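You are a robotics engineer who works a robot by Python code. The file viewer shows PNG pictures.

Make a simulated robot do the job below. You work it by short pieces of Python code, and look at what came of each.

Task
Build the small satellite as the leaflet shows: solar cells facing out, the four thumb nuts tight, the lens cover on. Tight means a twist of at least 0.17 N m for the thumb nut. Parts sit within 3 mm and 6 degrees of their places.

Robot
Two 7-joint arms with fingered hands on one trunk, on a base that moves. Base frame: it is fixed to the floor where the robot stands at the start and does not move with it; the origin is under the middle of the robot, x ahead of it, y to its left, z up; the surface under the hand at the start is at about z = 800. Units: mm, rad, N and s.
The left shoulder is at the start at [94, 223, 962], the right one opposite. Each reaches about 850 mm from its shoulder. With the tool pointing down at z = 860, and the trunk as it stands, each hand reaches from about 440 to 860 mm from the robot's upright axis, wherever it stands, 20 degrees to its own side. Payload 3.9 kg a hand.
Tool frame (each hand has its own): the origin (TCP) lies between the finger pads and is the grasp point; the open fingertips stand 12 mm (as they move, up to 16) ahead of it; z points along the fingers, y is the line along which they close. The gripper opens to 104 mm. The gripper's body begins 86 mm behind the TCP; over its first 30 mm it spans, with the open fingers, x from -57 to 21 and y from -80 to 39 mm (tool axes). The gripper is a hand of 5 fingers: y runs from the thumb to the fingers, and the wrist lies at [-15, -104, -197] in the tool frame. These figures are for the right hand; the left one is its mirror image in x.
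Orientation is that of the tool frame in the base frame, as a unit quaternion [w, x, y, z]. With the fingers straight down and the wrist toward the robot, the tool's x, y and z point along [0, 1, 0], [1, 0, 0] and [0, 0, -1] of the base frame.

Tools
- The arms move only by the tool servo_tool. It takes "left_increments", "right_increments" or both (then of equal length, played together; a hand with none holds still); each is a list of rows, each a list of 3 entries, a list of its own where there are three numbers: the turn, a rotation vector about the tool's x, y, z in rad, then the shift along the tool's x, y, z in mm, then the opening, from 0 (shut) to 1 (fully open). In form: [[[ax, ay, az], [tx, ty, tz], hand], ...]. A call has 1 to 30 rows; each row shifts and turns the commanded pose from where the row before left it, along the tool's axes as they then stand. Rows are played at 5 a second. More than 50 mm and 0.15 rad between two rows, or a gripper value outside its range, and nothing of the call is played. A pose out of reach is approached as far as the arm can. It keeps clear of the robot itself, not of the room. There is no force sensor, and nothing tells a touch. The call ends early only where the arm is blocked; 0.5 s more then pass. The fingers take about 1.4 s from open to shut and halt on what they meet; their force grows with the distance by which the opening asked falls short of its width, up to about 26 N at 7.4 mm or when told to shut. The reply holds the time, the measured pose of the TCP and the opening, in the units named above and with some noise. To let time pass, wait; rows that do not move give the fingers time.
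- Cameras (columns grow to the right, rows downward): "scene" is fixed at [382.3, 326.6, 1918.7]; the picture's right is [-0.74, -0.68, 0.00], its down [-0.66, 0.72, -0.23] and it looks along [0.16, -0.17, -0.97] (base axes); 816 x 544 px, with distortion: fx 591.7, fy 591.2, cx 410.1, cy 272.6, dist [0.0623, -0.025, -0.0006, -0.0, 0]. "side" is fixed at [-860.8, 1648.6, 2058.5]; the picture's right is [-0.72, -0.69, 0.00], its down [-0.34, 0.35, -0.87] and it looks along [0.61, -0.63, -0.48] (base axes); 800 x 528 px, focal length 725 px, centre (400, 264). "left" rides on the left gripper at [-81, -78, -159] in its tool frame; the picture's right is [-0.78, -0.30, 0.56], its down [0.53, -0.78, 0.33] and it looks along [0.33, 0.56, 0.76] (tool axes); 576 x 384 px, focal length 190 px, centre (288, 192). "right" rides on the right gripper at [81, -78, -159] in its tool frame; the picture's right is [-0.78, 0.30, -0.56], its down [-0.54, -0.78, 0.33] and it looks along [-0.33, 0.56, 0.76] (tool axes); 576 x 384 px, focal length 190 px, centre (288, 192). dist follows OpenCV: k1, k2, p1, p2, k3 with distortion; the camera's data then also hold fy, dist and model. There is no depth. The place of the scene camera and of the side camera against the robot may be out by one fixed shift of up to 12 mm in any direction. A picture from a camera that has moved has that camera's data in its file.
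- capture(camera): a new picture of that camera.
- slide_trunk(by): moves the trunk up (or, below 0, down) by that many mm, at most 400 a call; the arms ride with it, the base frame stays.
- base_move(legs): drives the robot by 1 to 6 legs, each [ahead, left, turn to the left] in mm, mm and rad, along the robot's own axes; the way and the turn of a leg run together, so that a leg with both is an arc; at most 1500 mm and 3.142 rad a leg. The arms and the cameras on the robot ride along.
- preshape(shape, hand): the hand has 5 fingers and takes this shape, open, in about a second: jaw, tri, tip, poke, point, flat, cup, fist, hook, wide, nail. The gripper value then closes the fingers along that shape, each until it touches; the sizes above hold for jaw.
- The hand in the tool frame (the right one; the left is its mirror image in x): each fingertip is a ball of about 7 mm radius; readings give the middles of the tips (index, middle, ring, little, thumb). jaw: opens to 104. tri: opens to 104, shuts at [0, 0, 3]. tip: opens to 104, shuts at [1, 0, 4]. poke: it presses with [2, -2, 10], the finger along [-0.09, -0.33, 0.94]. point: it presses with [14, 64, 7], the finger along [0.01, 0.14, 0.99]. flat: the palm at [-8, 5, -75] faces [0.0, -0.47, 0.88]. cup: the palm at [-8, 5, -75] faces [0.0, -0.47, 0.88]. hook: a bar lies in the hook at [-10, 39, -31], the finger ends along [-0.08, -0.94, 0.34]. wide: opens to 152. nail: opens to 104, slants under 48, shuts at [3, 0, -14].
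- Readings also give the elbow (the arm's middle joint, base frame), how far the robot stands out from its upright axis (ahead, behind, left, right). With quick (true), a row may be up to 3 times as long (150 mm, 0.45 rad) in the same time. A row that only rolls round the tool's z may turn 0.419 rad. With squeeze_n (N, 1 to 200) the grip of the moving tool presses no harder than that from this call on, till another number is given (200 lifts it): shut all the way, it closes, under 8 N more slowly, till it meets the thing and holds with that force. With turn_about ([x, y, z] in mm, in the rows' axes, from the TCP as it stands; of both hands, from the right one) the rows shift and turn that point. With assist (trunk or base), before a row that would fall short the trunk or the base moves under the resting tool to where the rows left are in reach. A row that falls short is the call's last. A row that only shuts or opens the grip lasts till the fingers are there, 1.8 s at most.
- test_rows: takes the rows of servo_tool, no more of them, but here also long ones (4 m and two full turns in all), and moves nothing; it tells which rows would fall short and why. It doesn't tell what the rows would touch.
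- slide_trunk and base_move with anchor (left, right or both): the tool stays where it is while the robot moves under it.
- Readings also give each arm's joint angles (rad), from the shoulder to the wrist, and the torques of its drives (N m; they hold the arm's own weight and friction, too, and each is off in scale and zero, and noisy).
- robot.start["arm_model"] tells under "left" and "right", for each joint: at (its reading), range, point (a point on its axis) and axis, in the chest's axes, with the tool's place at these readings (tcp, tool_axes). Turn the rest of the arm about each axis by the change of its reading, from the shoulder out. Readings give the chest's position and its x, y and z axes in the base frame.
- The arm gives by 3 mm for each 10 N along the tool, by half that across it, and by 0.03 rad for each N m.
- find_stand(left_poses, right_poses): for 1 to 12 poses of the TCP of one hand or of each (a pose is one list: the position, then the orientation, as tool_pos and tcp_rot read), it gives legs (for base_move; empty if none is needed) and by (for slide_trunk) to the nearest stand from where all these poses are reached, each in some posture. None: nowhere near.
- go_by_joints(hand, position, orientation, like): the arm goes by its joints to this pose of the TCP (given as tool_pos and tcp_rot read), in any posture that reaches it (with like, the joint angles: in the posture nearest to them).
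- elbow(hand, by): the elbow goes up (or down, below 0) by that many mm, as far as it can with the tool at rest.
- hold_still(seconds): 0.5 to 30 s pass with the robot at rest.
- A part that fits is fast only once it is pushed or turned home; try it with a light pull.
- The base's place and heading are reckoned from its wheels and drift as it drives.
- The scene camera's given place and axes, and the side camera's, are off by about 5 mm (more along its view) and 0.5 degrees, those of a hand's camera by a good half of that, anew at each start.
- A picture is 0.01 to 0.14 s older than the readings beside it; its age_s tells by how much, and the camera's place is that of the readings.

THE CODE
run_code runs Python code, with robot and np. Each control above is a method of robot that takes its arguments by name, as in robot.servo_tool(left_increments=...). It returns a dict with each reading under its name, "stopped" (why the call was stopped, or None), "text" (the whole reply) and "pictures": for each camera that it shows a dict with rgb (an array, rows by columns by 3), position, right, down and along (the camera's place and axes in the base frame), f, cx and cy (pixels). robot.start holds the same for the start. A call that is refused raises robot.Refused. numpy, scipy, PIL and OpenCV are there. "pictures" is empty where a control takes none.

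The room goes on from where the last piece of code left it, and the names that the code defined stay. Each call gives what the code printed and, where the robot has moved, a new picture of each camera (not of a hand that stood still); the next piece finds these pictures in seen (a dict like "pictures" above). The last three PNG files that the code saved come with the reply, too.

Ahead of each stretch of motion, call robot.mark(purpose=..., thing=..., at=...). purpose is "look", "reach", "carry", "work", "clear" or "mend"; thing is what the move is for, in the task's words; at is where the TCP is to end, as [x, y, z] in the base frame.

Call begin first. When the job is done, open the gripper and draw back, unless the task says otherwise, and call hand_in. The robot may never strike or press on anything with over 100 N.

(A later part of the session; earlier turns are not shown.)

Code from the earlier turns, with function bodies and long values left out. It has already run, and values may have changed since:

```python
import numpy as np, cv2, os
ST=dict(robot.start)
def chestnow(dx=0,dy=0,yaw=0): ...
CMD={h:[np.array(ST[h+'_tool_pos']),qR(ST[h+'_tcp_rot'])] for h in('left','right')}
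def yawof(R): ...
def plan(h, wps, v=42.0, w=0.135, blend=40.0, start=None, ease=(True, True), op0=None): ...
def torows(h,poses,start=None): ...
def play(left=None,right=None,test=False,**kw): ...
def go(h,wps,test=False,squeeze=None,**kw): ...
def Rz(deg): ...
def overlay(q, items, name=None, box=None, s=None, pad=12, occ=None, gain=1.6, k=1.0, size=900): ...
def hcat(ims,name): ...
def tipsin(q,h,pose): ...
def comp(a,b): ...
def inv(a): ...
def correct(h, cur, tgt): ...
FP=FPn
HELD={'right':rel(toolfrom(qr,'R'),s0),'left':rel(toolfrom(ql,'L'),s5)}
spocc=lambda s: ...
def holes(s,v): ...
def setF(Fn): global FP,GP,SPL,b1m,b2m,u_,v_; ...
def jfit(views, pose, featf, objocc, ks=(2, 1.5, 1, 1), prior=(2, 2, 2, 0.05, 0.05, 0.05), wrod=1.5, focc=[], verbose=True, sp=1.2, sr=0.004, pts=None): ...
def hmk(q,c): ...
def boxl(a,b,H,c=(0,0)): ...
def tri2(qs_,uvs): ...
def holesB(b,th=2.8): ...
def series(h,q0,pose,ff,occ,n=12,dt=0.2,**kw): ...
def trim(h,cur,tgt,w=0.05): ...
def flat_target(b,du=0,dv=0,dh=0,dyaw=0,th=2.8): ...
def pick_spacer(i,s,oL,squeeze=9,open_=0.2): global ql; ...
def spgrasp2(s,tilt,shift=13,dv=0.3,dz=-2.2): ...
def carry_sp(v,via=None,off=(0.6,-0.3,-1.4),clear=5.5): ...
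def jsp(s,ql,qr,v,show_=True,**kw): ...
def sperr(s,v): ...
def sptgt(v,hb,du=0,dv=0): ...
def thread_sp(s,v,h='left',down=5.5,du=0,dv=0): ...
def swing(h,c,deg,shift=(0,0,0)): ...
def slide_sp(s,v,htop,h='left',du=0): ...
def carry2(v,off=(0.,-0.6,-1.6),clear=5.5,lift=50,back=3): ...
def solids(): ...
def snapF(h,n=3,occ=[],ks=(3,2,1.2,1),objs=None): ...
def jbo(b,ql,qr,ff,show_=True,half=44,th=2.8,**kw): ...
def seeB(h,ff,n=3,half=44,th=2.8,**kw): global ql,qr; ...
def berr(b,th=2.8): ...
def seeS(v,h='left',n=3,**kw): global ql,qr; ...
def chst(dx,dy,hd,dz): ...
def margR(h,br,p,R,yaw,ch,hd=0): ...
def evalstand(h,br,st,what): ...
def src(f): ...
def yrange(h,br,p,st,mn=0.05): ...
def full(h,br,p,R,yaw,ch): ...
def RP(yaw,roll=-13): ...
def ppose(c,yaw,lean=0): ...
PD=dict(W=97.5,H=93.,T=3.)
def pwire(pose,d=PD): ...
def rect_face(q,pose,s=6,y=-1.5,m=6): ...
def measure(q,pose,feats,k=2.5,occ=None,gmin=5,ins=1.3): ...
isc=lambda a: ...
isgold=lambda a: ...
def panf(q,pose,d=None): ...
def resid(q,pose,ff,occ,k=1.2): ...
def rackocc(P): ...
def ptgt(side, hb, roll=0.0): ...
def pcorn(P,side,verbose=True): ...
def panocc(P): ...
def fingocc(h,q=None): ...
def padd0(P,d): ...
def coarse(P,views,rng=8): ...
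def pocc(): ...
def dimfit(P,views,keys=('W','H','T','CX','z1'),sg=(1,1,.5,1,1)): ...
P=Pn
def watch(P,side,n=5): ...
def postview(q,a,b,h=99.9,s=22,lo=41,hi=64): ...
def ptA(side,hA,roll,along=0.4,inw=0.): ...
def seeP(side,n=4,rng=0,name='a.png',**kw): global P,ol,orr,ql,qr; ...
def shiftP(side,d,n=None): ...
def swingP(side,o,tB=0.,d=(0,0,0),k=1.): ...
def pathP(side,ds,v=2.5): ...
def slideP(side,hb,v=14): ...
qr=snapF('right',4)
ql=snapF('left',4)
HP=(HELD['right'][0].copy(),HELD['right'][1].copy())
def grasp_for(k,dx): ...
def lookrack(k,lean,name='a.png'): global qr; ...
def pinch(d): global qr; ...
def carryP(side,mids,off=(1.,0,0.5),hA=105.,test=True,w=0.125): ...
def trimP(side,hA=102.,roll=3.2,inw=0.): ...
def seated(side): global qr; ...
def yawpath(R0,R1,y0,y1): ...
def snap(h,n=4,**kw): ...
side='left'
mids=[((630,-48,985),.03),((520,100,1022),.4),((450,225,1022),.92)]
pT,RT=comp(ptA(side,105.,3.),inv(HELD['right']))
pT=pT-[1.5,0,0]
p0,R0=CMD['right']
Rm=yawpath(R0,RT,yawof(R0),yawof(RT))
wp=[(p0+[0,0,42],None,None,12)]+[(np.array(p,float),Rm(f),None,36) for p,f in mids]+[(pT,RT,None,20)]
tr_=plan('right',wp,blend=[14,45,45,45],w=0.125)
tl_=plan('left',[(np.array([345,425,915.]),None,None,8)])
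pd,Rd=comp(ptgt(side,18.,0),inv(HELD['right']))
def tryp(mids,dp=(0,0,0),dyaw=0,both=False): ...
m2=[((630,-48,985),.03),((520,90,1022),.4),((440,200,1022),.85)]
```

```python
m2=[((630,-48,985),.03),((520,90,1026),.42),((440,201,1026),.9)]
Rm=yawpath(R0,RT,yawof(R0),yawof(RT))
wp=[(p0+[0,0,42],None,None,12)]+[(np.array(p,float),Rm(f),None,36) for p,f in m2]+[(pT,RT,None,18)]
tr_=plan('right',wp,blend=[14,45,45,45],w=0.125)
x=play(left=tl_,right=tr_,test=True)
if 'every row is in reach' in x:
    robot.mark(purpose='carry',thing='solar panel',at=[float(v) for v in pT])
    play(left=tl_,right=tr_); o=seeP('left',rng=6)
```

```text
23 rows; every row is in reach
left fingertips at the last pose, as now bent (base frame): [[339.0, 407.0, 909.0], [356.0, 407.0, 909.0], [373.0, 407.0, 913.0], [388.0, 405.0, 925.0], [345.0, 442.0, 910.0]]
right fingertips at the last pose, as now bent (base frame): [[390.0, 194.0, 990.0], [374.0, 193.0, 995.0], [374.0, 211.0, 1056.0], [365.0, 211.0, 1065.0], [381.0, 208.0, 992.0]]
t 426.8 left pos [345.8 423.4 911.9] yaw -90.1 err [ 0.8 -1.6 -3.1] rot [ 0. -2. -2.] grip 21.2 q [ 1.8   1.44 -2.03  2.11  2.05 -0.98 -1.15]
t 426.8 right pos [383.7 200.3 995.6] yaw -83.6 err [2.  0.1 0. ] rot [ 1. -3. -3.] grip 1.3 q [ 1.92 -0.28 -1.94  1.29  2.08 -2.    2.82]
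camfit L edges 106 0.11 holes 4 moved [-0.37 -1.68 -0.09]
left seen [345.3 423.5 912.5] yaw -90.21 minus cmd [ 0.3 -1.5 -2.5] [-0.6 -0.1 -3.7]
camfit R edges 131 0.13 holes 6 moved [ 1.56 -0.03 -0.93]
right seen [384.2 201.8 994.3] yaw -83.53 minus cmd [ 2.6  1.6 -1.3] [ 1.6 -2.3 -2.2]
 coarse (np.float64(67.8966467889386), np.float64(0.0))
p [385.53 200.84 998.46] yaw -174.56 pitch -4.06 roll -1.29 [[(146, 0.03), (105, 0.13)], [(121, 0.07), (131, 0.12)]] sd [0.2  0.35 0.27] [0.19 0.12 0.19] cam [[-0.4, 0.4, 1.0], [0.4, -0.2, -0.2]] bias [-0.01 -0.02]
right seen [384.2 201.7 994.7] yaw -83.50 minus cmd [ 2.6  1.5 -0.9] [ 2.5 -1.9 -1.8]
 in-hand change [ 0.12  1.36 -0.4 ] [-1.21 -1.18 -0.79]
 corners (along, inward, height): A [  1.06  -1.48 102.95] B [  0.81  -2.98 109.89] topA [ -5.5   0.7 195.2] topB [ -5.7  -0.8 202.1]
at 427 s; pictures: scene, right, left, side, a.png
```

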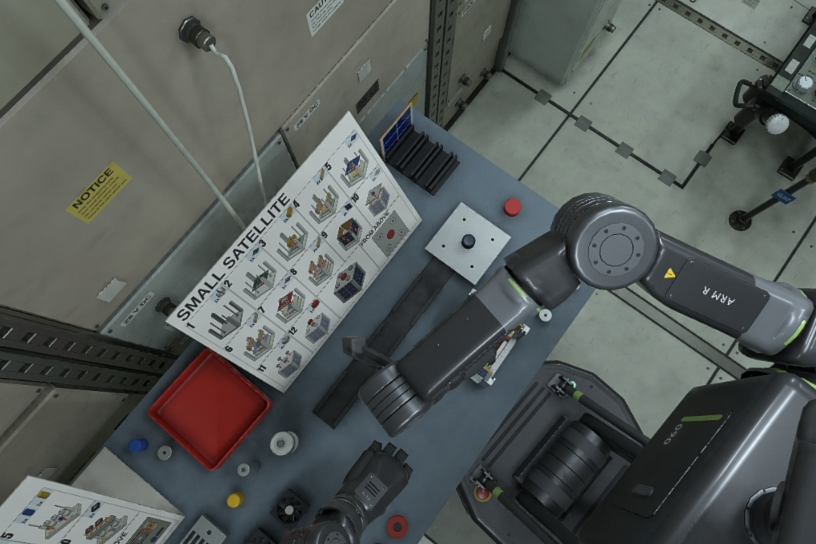

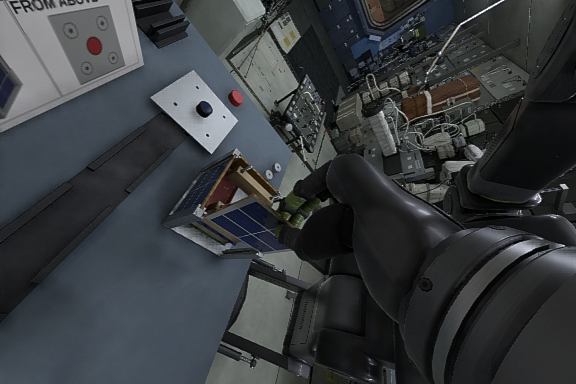

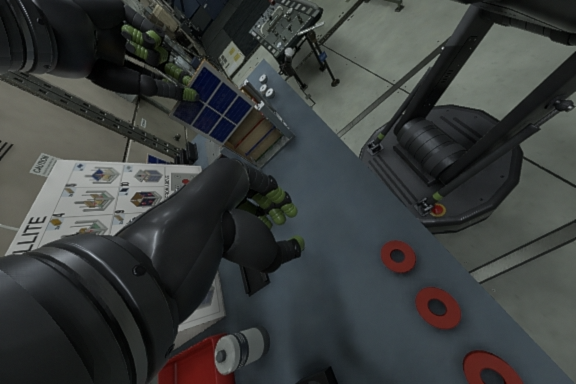

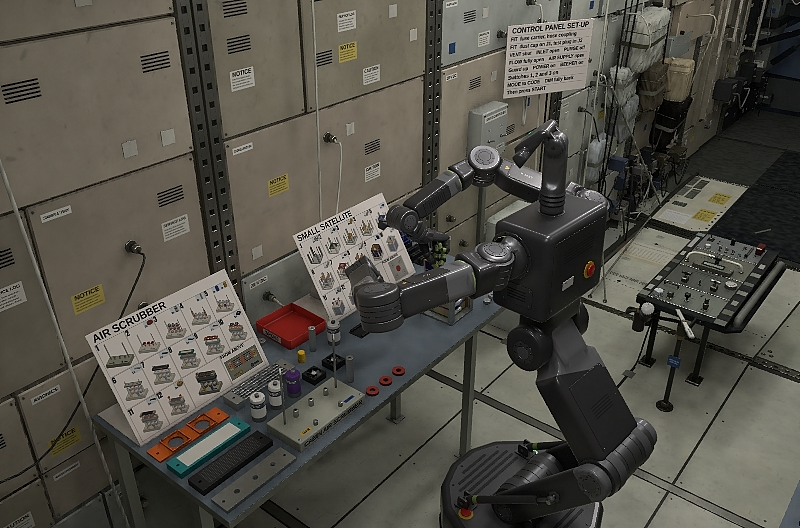

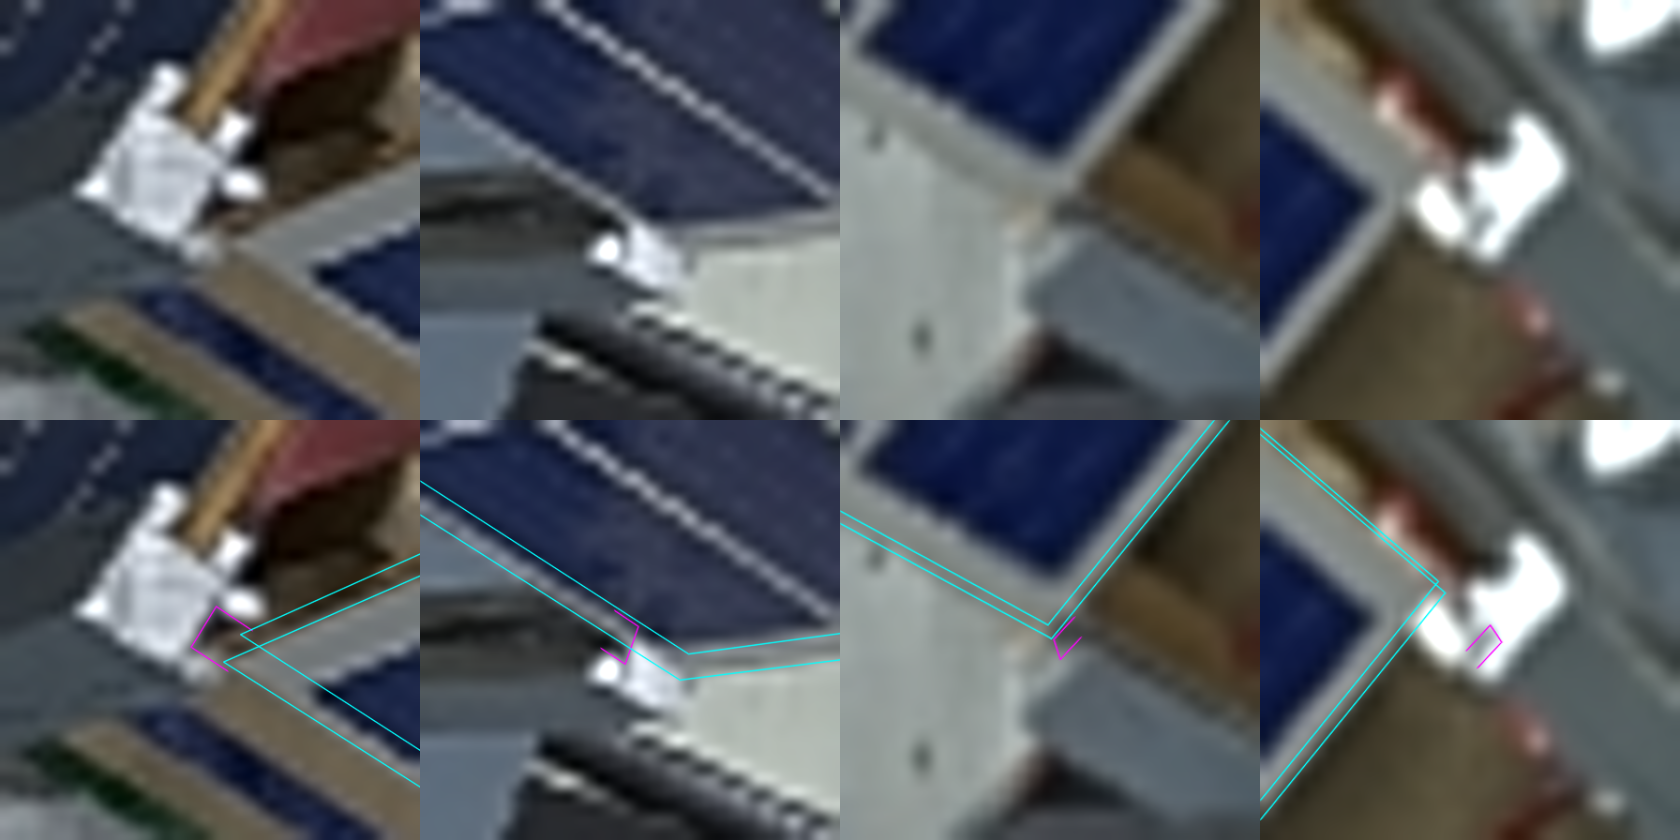

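```python
o=trimP('left',hA=102.2,roll=3.2)
```

```text
t 427.3 right pos [382.9 200.9 995.2] yaw -83.0 err [1.9 1.  1. ] rot [ 2.  4. -8.] grip 1.3 q [ 1.92 -0.3  -1.95  1.29  2.07 -2.01  2.83]
camfit L edges 101 0.11 holes 3 moved [ 0.82 -2.19 -0.29]
left seen [346.1 422.7 912.1] yaw -90.31 minus cmd [ 1.1 -2.3 -2.9] [-1.7  1.3 -5.4]
camfit R edges 131 0.11 holes 6 moved [ 2.43 -1.08  0.79]
right seen [383.4 202.5 994.6] yaw -83.02 minus cmd [2.4 2.6 0.5] [ 9.2  5.4 -9.3]
 coarse (np.float64(61.50834936470075), np.float64(-1.0))
p [384.79 201.89 998.82] yaw -172.02 pitch -2.71 roll -0.79 [[(140, 0.04), (101, 0.1)], [(122, 0.08), (131, 0.11)]] sd [0.2  0.33 0.26] [0.2  0.12 0.18] cam [[-0.5, 0.4, 0.5], [0.4, -0.4, -0.1]] bias [-0.04 -0.02]
right seen [383.5 202.3 994.9] yaw -83.01 minus cmd [2.5 2.4 0.8] [10.6  5.7 -9.3]
 in-hand change [-0.08 -0.35  0.14] [-0.17  0.85  2.07]
 corners (along, inward, height): A [ -0.49  -3.74 104.32] B [ -0.64  -0.9  108.95] topA [ -4.9  -2.6 196.7] topB [ -5.    0.3 201.3]
at 427 s; pictures: scene, side, a.png
```

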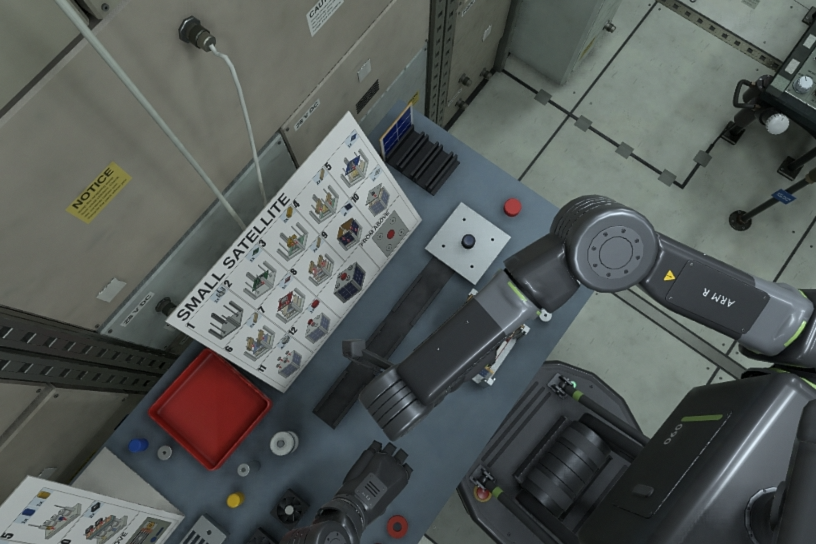

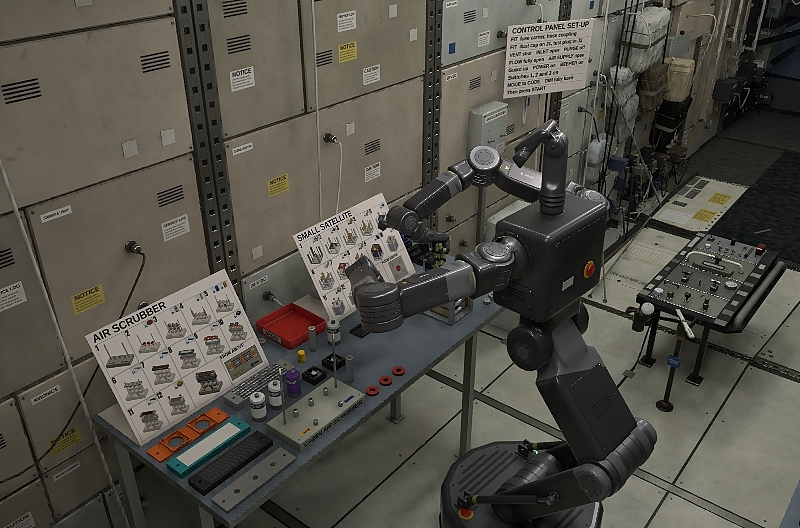

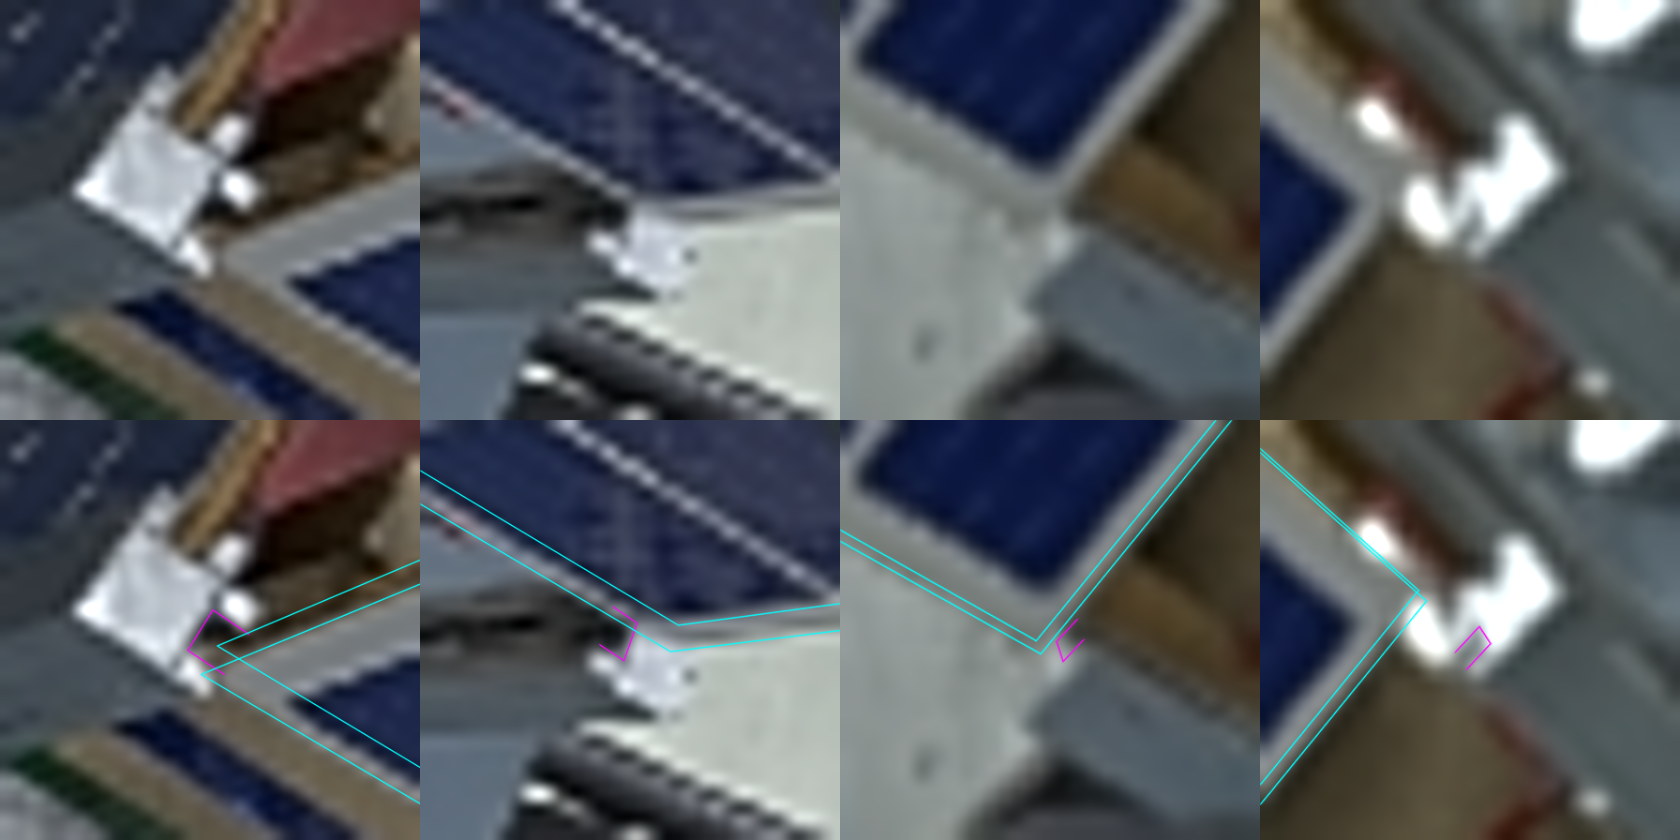

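```python
swingP('left',o,0.5,(0.8,3.3,-2.0),k=0.8)
o=seeP('left',rng=2)
```

```text
t 428.0 right pos [380.5 197.7 990.5] yaw -83.3 err [ 0.1  0.4 -1.7] rot [-2. -1.  2.] grip 1.3 q [ 1.91 -0.3  -1.95  1.3   2.07 -2.    2.84]
camfit L edges 104 0.12 holes 4 moved [-0.17 -1.98 -0.25]
left seen [345.4 422.9 912.3] yaw -90.25 minus cmd [ 0.4 -2.1 -2.7] [-1.5 -0.4 -4.4]
camfit R edges 135 0.09 holes 6 moved [ 1.83  1.24 -0.13]
right seen [382.  200.4 992.1] yaw -83.33 minus cmd [ 1.6  3.1 -0.1] [-0.8 -2.8  1.3]
 coarse (np.float64(104.67231277215109), np.float64(0.0))
p [383.27 199.8  996.37] yaw -172.33 pitch -2.31 roll -0.21 [[(142, 0.04), (104, 0.16)], [(125, 0.07), (135, 0.1)]] sd [0.2  0.33 0.26] [0.19 0.12 0.18] cam [[-0.5, 0.6, 0.8], [0.5, -0.4, -0.1]] bias [-0.03 -0.02]
right seen [382.  200.2 992.4] yaw -83.34 minus cmd [1.6 2.9 0.3] [ 0.7 -2.9  1.2]
 in-hand change [0.03 0.01 0.  ] [-0.05 -0.    0.01]
 corners (along, inward, height): A [  0.56  -0.67 102.18] B [  0.46   1.65 106.12] topA [ -3.2  -0.4 194.6] topB [ -3.3   1.9 198.5]
at 428 s; pictures: scene, side, a.png
```

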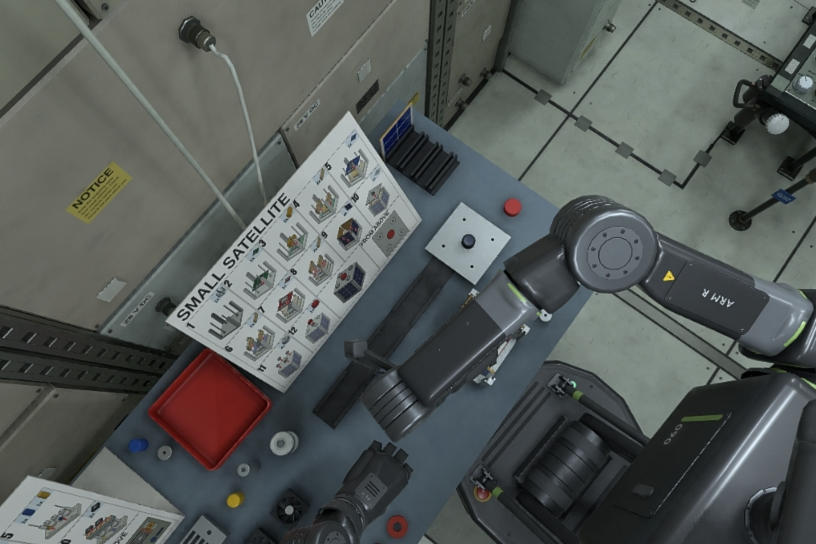

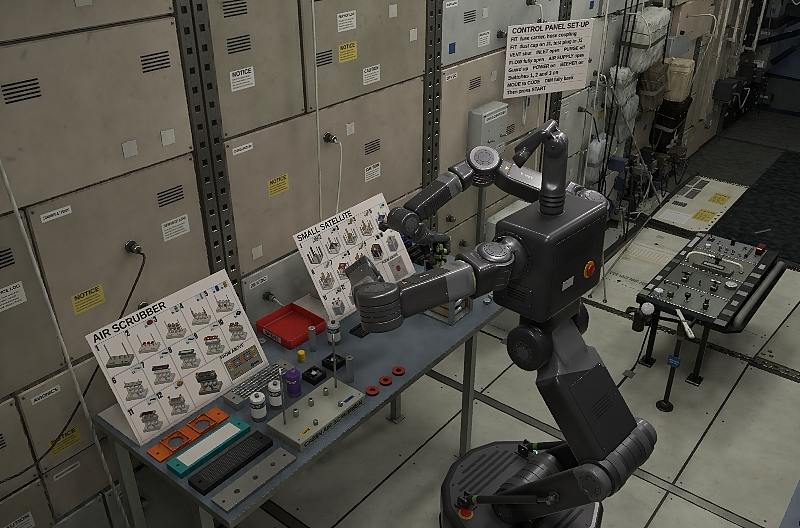

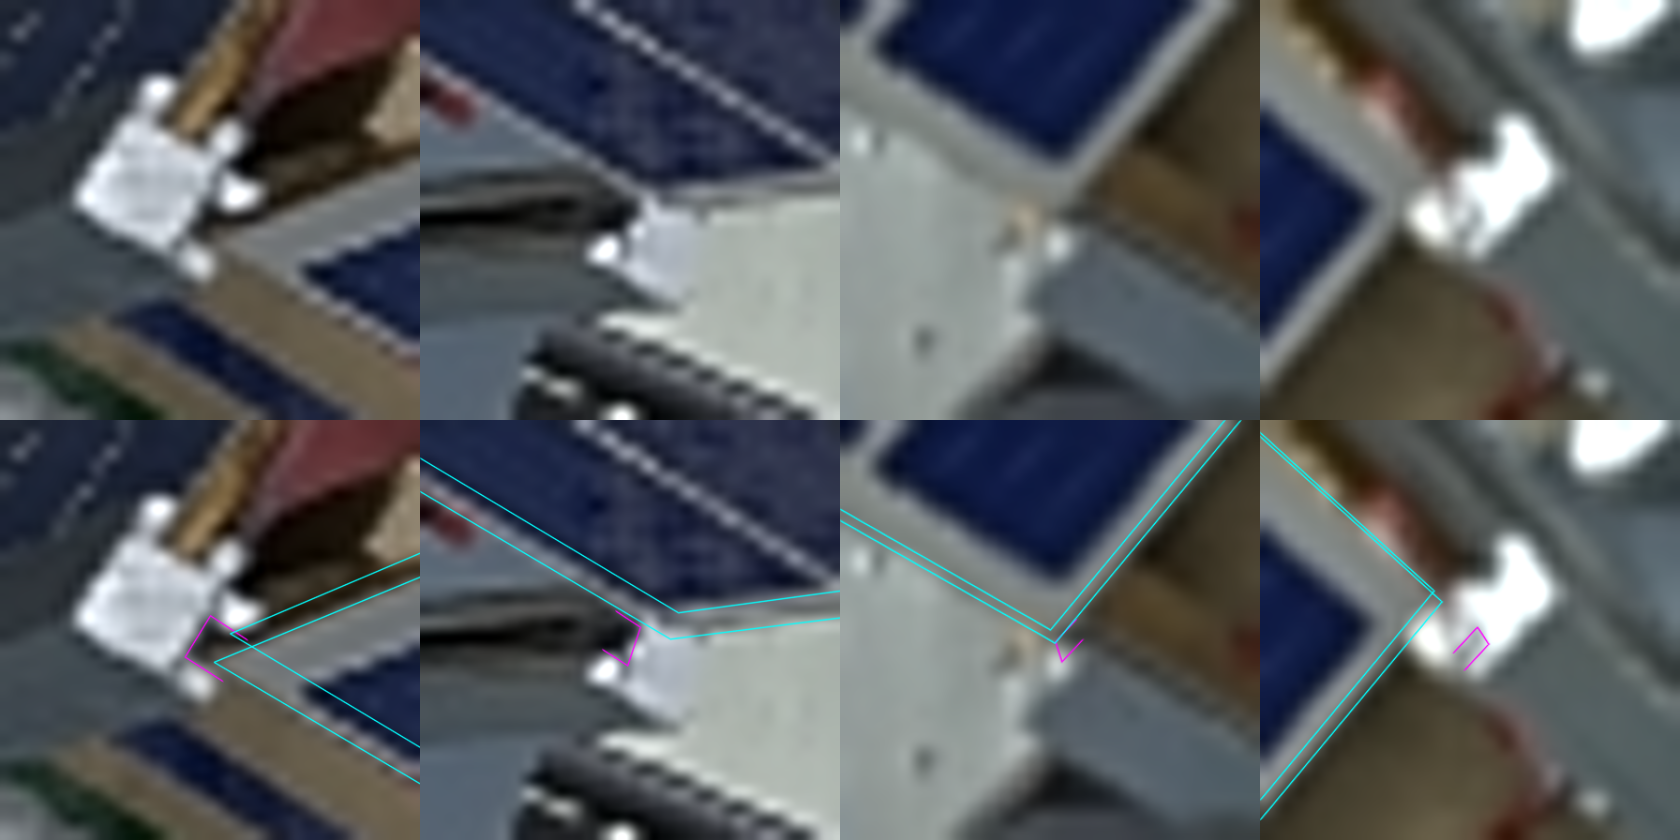

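```python
swingP('left',o,0.1,(0.,0.55,-0.5),k=1.0)
o=seeP('left',rng=2)
```

```text
t 428.5 right pos [381.6 198.3 991.1] yaw -84.4 err [ 1.3  0.5 -0.6] rot [-1. -2.  3.] grip 1.3 q [ 1.91 -0.29 -1.95  1.29  2.08 -2.01  2.85]
camfit L edges 102 0.13 holes 4 moved [-0.14 -1.55 -0.16]
left seen [345.5 423.3 912.4] yaw -90.26 minus cmd [ 0.5 -1.7 -2.6] [-1.6 -0.4 -4.5]
camfit R edges 137 0.11 holes 6 moved [ 0.49  0.62 -0.69]
right seen [382.5 199.7 991.1] yaw -84.34 minus cmd [ 2.2  1.9 -0.5] [-0.8 -0.4  5. ]
 coarse (np.float64(100.03984104155057), np.float64(0.0))
p [383.64 199.02 995.26] yaw -173.29 pitch -2.40 roll -0.31 [[(149, 0.04), (102, 0.15)], [(122, 0.07), (137, 0.14)]] sd [0.2  0.33 0.26] [0.19 0.12 0.17] cam [[-0.5, 0.5, 0.8], [0.4, -0.2, -0.2]] bias [-0.01 -0.02]
right seen [382.5 199.7 991.5] yaw -84.33 minus cmd [ 2.2  1.9 -0.1] [ 0.2 -0.3  5.1]
 in-hand change [ 0.11  0.17 -0.19] [-0.1   0.06  0.04]
 corners (along, inward, height): A [  0.41   0.76 101.  ] B [  0.33   1.43 105.09] topA [ -3.5   1.2 193.4] topB [ -3.5   1.9 197.5]
at 429 s; pictures: scene, side, a.png
```

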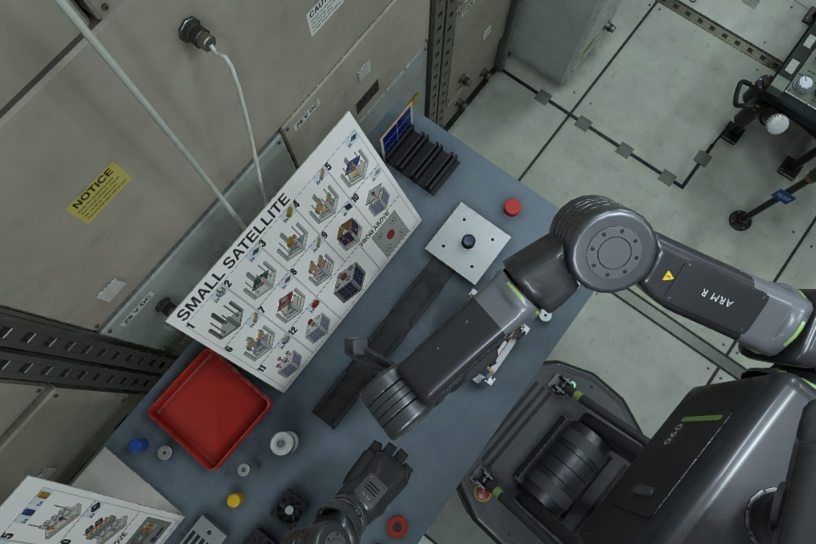

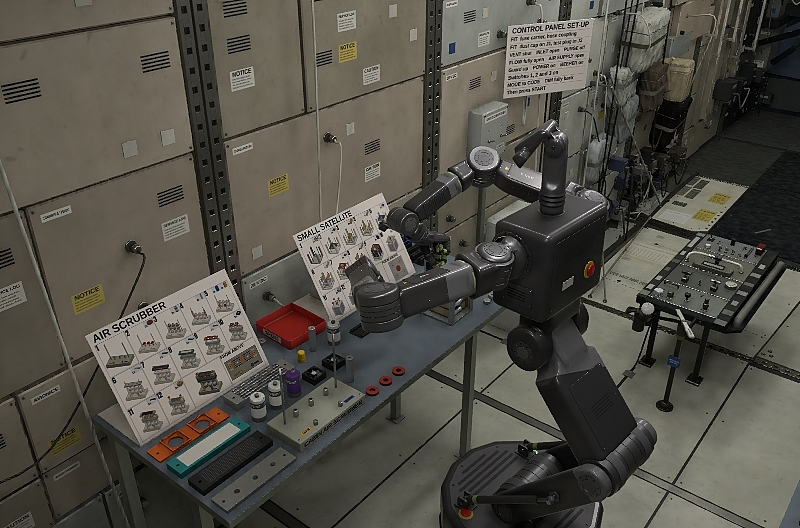

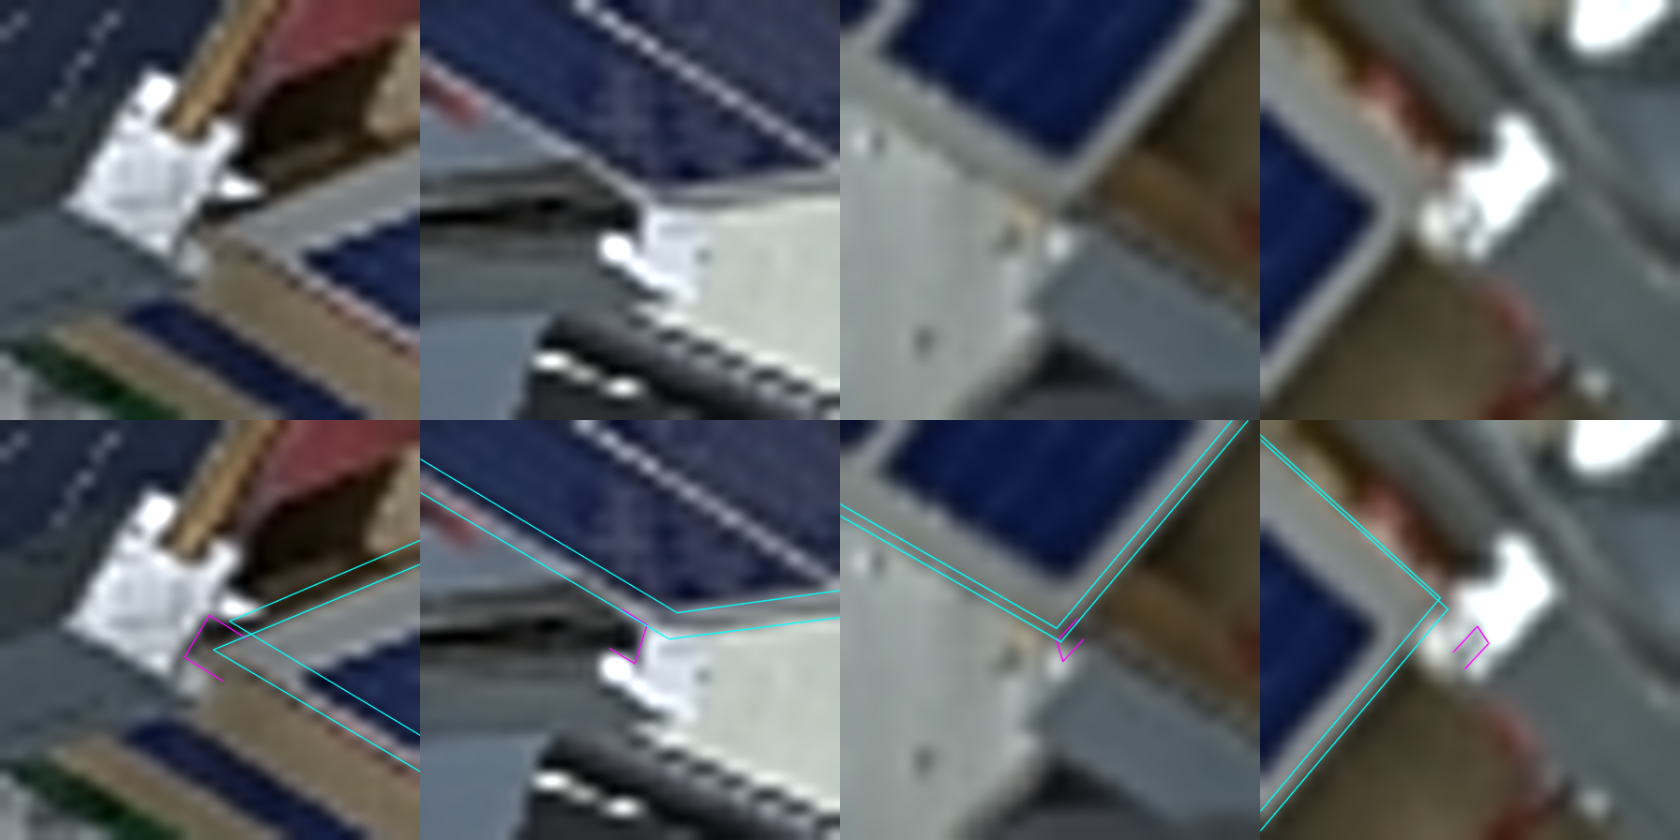

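```python
pathP('left',[[0,-0.8,0.],[0,-0.8,-3.0]],1.3)
o=seeP('left',rng=2)
```

```text
t 429.8 right pos [381.5 197.6 989.8] yaw -84.7 err [ 1.3 -1.   1.1] rot [-2. -2. -1.] grip 1.3 q [ 1.9  -0.3  -1.96  1.28  2.08 -2.    2.85]
camfit L edges 99 0.1 holes 3 moved [ 0.71 -2.19 -0.47]
left seen [346.  422.6 911.9] yaw -90.30 minus cmd [ 1.  -2.4 -3.1] [-1.7  1.4 -5.3]
camfit R edges 131 0.08 holes 6 moved [ 1.39 -0.18  0.05]
right seen [383.3 200.1 988.8] yaw -84.79 minus cmd [3.1 1.6 0.1] [-1.7 -1.  -2.8]
 coarse (np.float64(100.05057271873315), np.float64(0.0))
p [384.46 199.29 992.92] yaw -173.72 pitch -2.43 roll -0.38 [[(145, 0.04), (100, 0.12)], [(123, 0.07), (131, 0.08)]] sd [0.2  0.33 0.25] [0.19 0.12 0.17] cam [[-0.3, 0.5, 0.2], [0.6, -0.4, -0.1]] bias [-0.02 -0.02]
right seen [383.3 199.9 989.2] yaw -84.80 minus cmd [3.1 1.4 0.5] [ 0.  -1.1 -3. ]
 in-hand change [-0.03 -0.02  0.02] [-0.08 -0.08  0.04]
 corners (along, inward, height): A [-0.38  0.8  98.63] B [ -0.47   0.74 102.78] topA [ -4.3   1.4 191. ] topB [ -4.4   1.4 195.2]
at 430 s; pictures: scene, side, a.png
```

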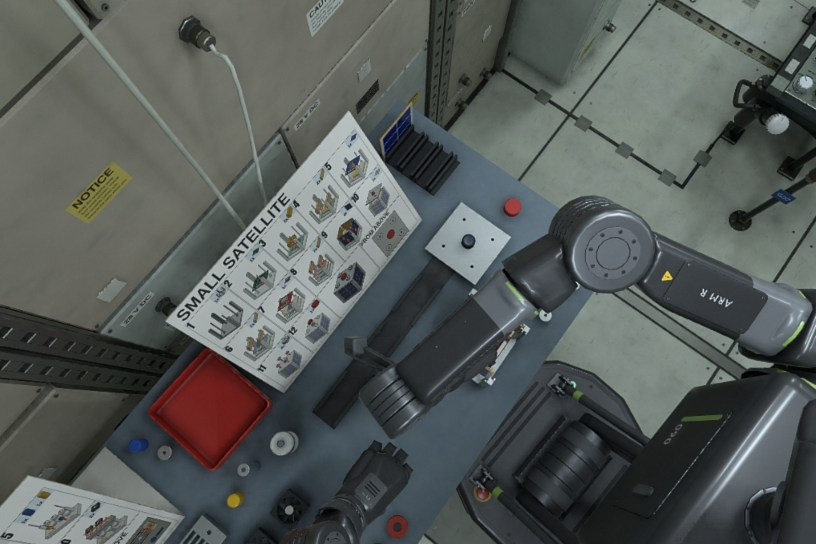

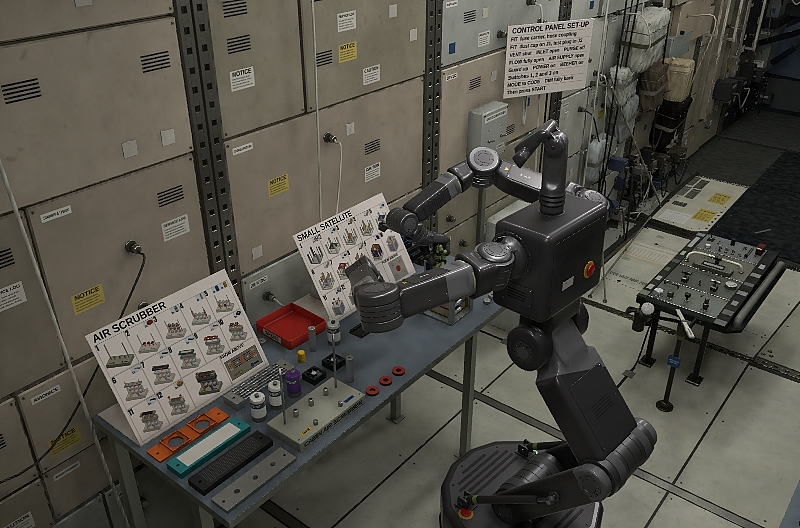

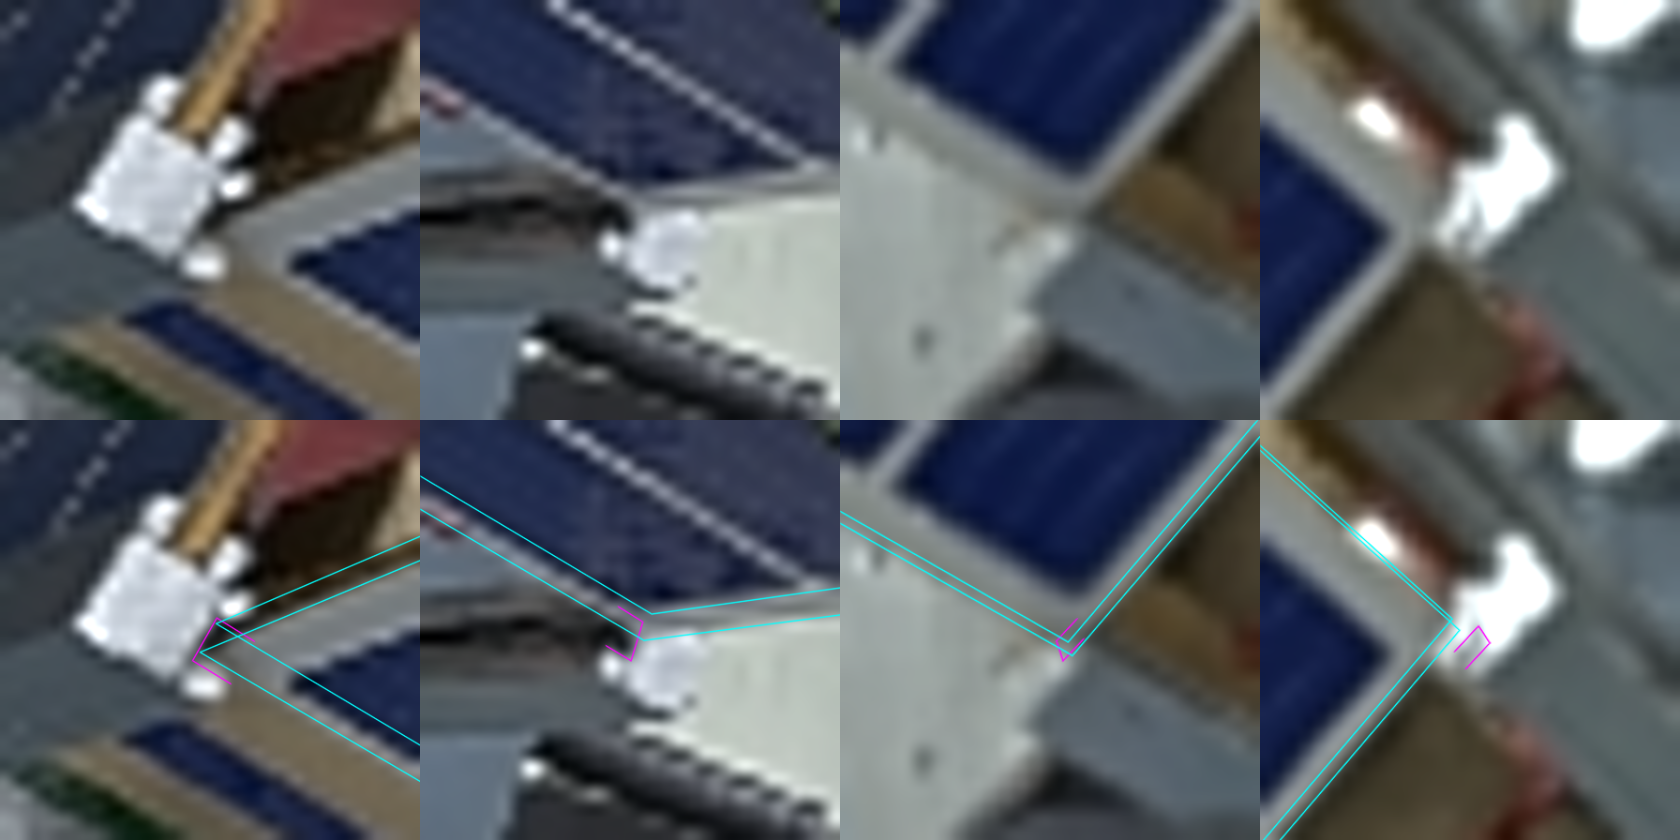

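```python
pathP('left',[[0.4,-0.7,-0.6],[0.5,-0.75,-5.3]],1.6)
o=seeP('left',rng=2)
```

```text
t 431.3 right pos [381.9 199.  983.5] yaw -84.7 err [ 2.2 -0.3  0.1] rot [-2. -2. -1.] grip 1.4 q [ 1.89 -0.3  -1.96  1.28  2.07 -2.    2.86]
camfit L edges 103 0.12 holes 4 moved [-0.02 -1.69 -0.3 ]
left seen [345.6 423.1 912.3] yaw -90.27 minus cmd [ 0.6 -1.9 -2.7] [-1.8 -0.4 -4.7]
camfit R edges 131 0.09 holes 6 moved [ 0.85  0.36 -0.55]
right seen [382.3 200.8 983. ] yaw -84.77 minus cmd [ 2.6  1.6 -0.3] [-1.4 -1.9 -2.4]
 coarse (np.float64(82.22363388426463), np.float64(1.0))
p [383.7  200.18 987.24] yaw -174.25 pitch -2.30 roll -0.11 [[(143, 0.03), (104, 0.15)], [(120, 0.07), (131, 0.11)]] sd [0.19 0.32 0.25] [0.18 0.12 0.17] cam [[-0.6, 0.7, 0.7], [0.4, -0.2, -0.1]] bias [-0.02 -0.02]
right seen [382.3 200.7 983.3] yaw -84.76 minus cmd [ 2.6  1.5 -0. ] [-0.3 -2.  -2.2]
 in-hand change [-0.29 -0.04  0.14] [ 0.21  0.08 -0.57]
 corners (along, inward, height): A [ 0.06  0.67 93.05] B [-0.02 -0.29 96.98] topA [ -3.6   0.9 185.5] topB [ -3.7  -0.1 189.4]
at 431 s; pictures: scene, right, side, a.png
```

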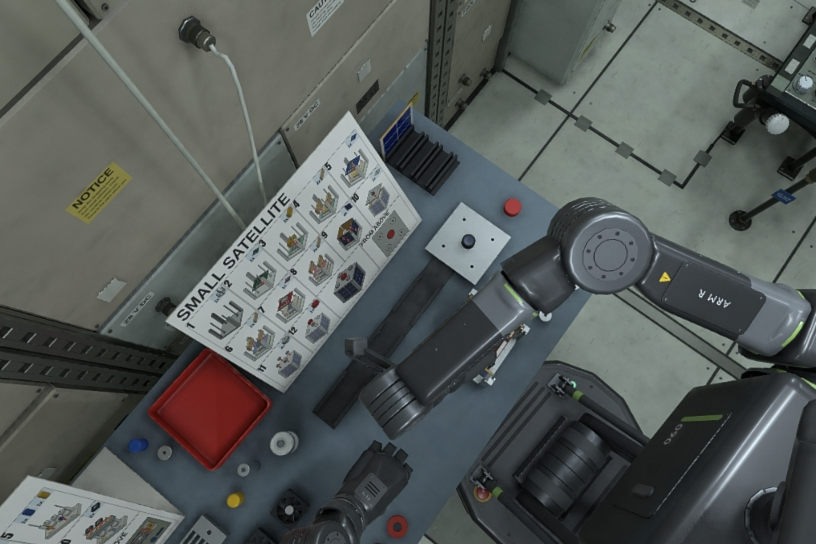

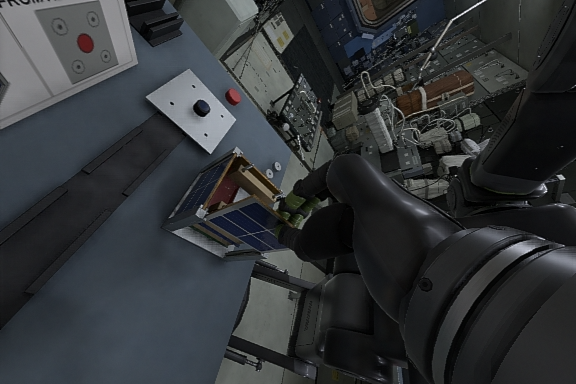

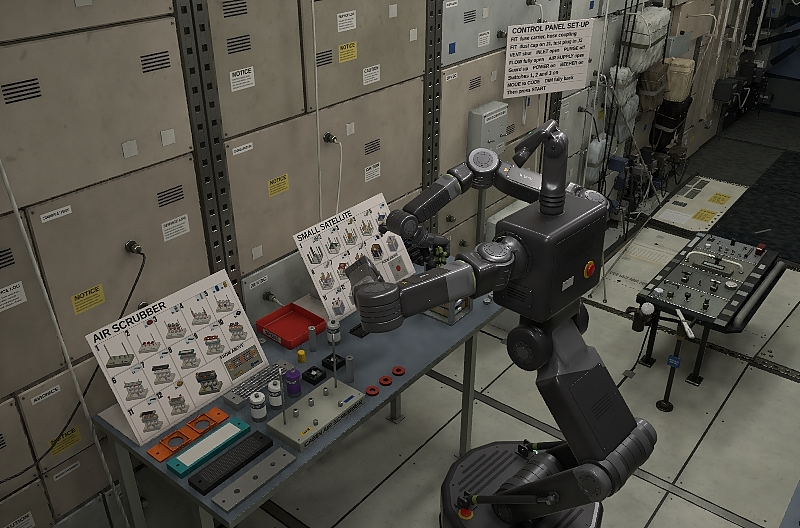

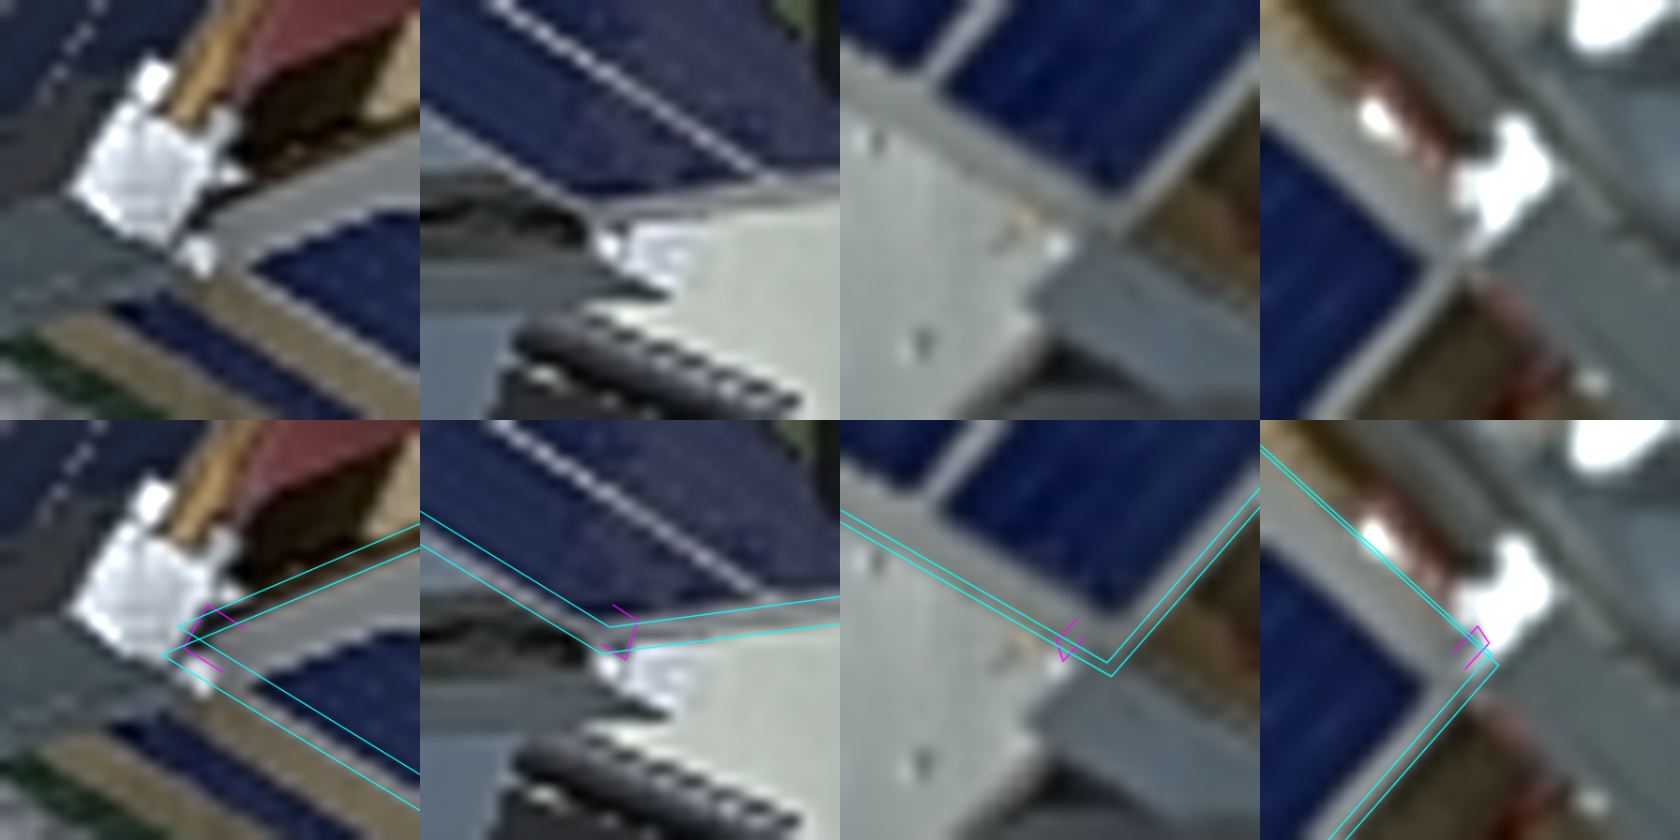

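```python
qr['st']=dict(ST); tp=tipsin(qr,'right',P); dep=-tp[0,2]; hb=105.+dep-PD['H']; print(tp[[0,1,4]],hb)
p1,R1=correct('right',P,ptgt('left',84.,0)); p2,R2=correct('right',P,ptgt('left',hb,0))
x=go('right',[(p1,R1,None,5),(p2,R2,None,14),(p2+[0,0,-5],None,None,5)],blend=3,w=0.03,test=True)
if 'every row is in reach' in x:
    slideP('left',hb)
    o=seeP('left',name='b.png'); qr['st']=dict(ST); print(tipsin(qr,'right',FP)[[0,1,4]])
    hcat([overlay(q,[(P,panf(q,P))],None,k=0,size=700,pad=25) for q in(ql,qr)],'a.png')
```

```text
[[-6.5  4.2 -8.7]
 [10.   5.2 -4.5]
 [ 0.3 -8.1 -6.6]] 21.218472494749477
10 rows; every row is in reach
right fingertips at the last pose, as now bent (base frame): [[386.0, 194.0, 899.0], [370.0, 192.0, 903.0], [368.0, 209.0, 973.0], [357.0, 211.0, 980.0], [378.0, 207.0, 901.0]]
t 433.4 right pos [377.1 199.8 908.8] yaw -84.6 err [ 1.   0.6 -0.7] rot [ 0. -0. -5.] grip 1.4 q [ 1.65 -0.29 -1.93  1.28  1.83 -2.    2.95]
camfit L edges 100 0.1 holes 4 moved [ 0.42 -1.85 -0.19]
left seen [345.7 423.2 912.4] yaw -90.24 minus cmd [ 0.7 -1.8 -2.6] [-1.4  1.3 -4.2]
camfit R edges 118 0.09 holes 5 moved [ 0.93  0.27 -0.46]
right seen [378.4 200.7 908.2] yaw -84.39 minus cmd [ 2.3  1.5 -1.3] [-0.3 -3.7 -1.4]
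p [380.09 200.53 913.03] yaw -173.72 pitch -0.24 roll 0.04 [[(128, 0.04), (101, 0.17)], [(95, 0.05), (118, 0.11)]] sd [0.15 0.26 0.23] [0.19 0.14 0.17] cam [[-0.5, 1.2, 0.4], [0.2, -0.1, -0.2]] bias [0.   0.01]
right seen [378.4 200.7 908.5] yaw -84.36 minus cmd [ 2.3  1.5 -1. ] [ 0.3 -2.6 -0.9]
 in-hand change [-0.4  -0.3   0.61] [ 0.07 -0.28 -0.11]
 corners (along, inward, height): A [ 0.24 -0.23 20.54] B [ 0.24 -0.3  20.94] topA [ -0.1  -0.3 113. ] topB [ -0.1  -0.4 113.4]
[[  6.3  50.8 103.9]
 [-10.3  49.8 108.1]
 [ -0.6  63.2 106.1]]
at 433 s; pictures: scene, right, side, b.png, a.png
```

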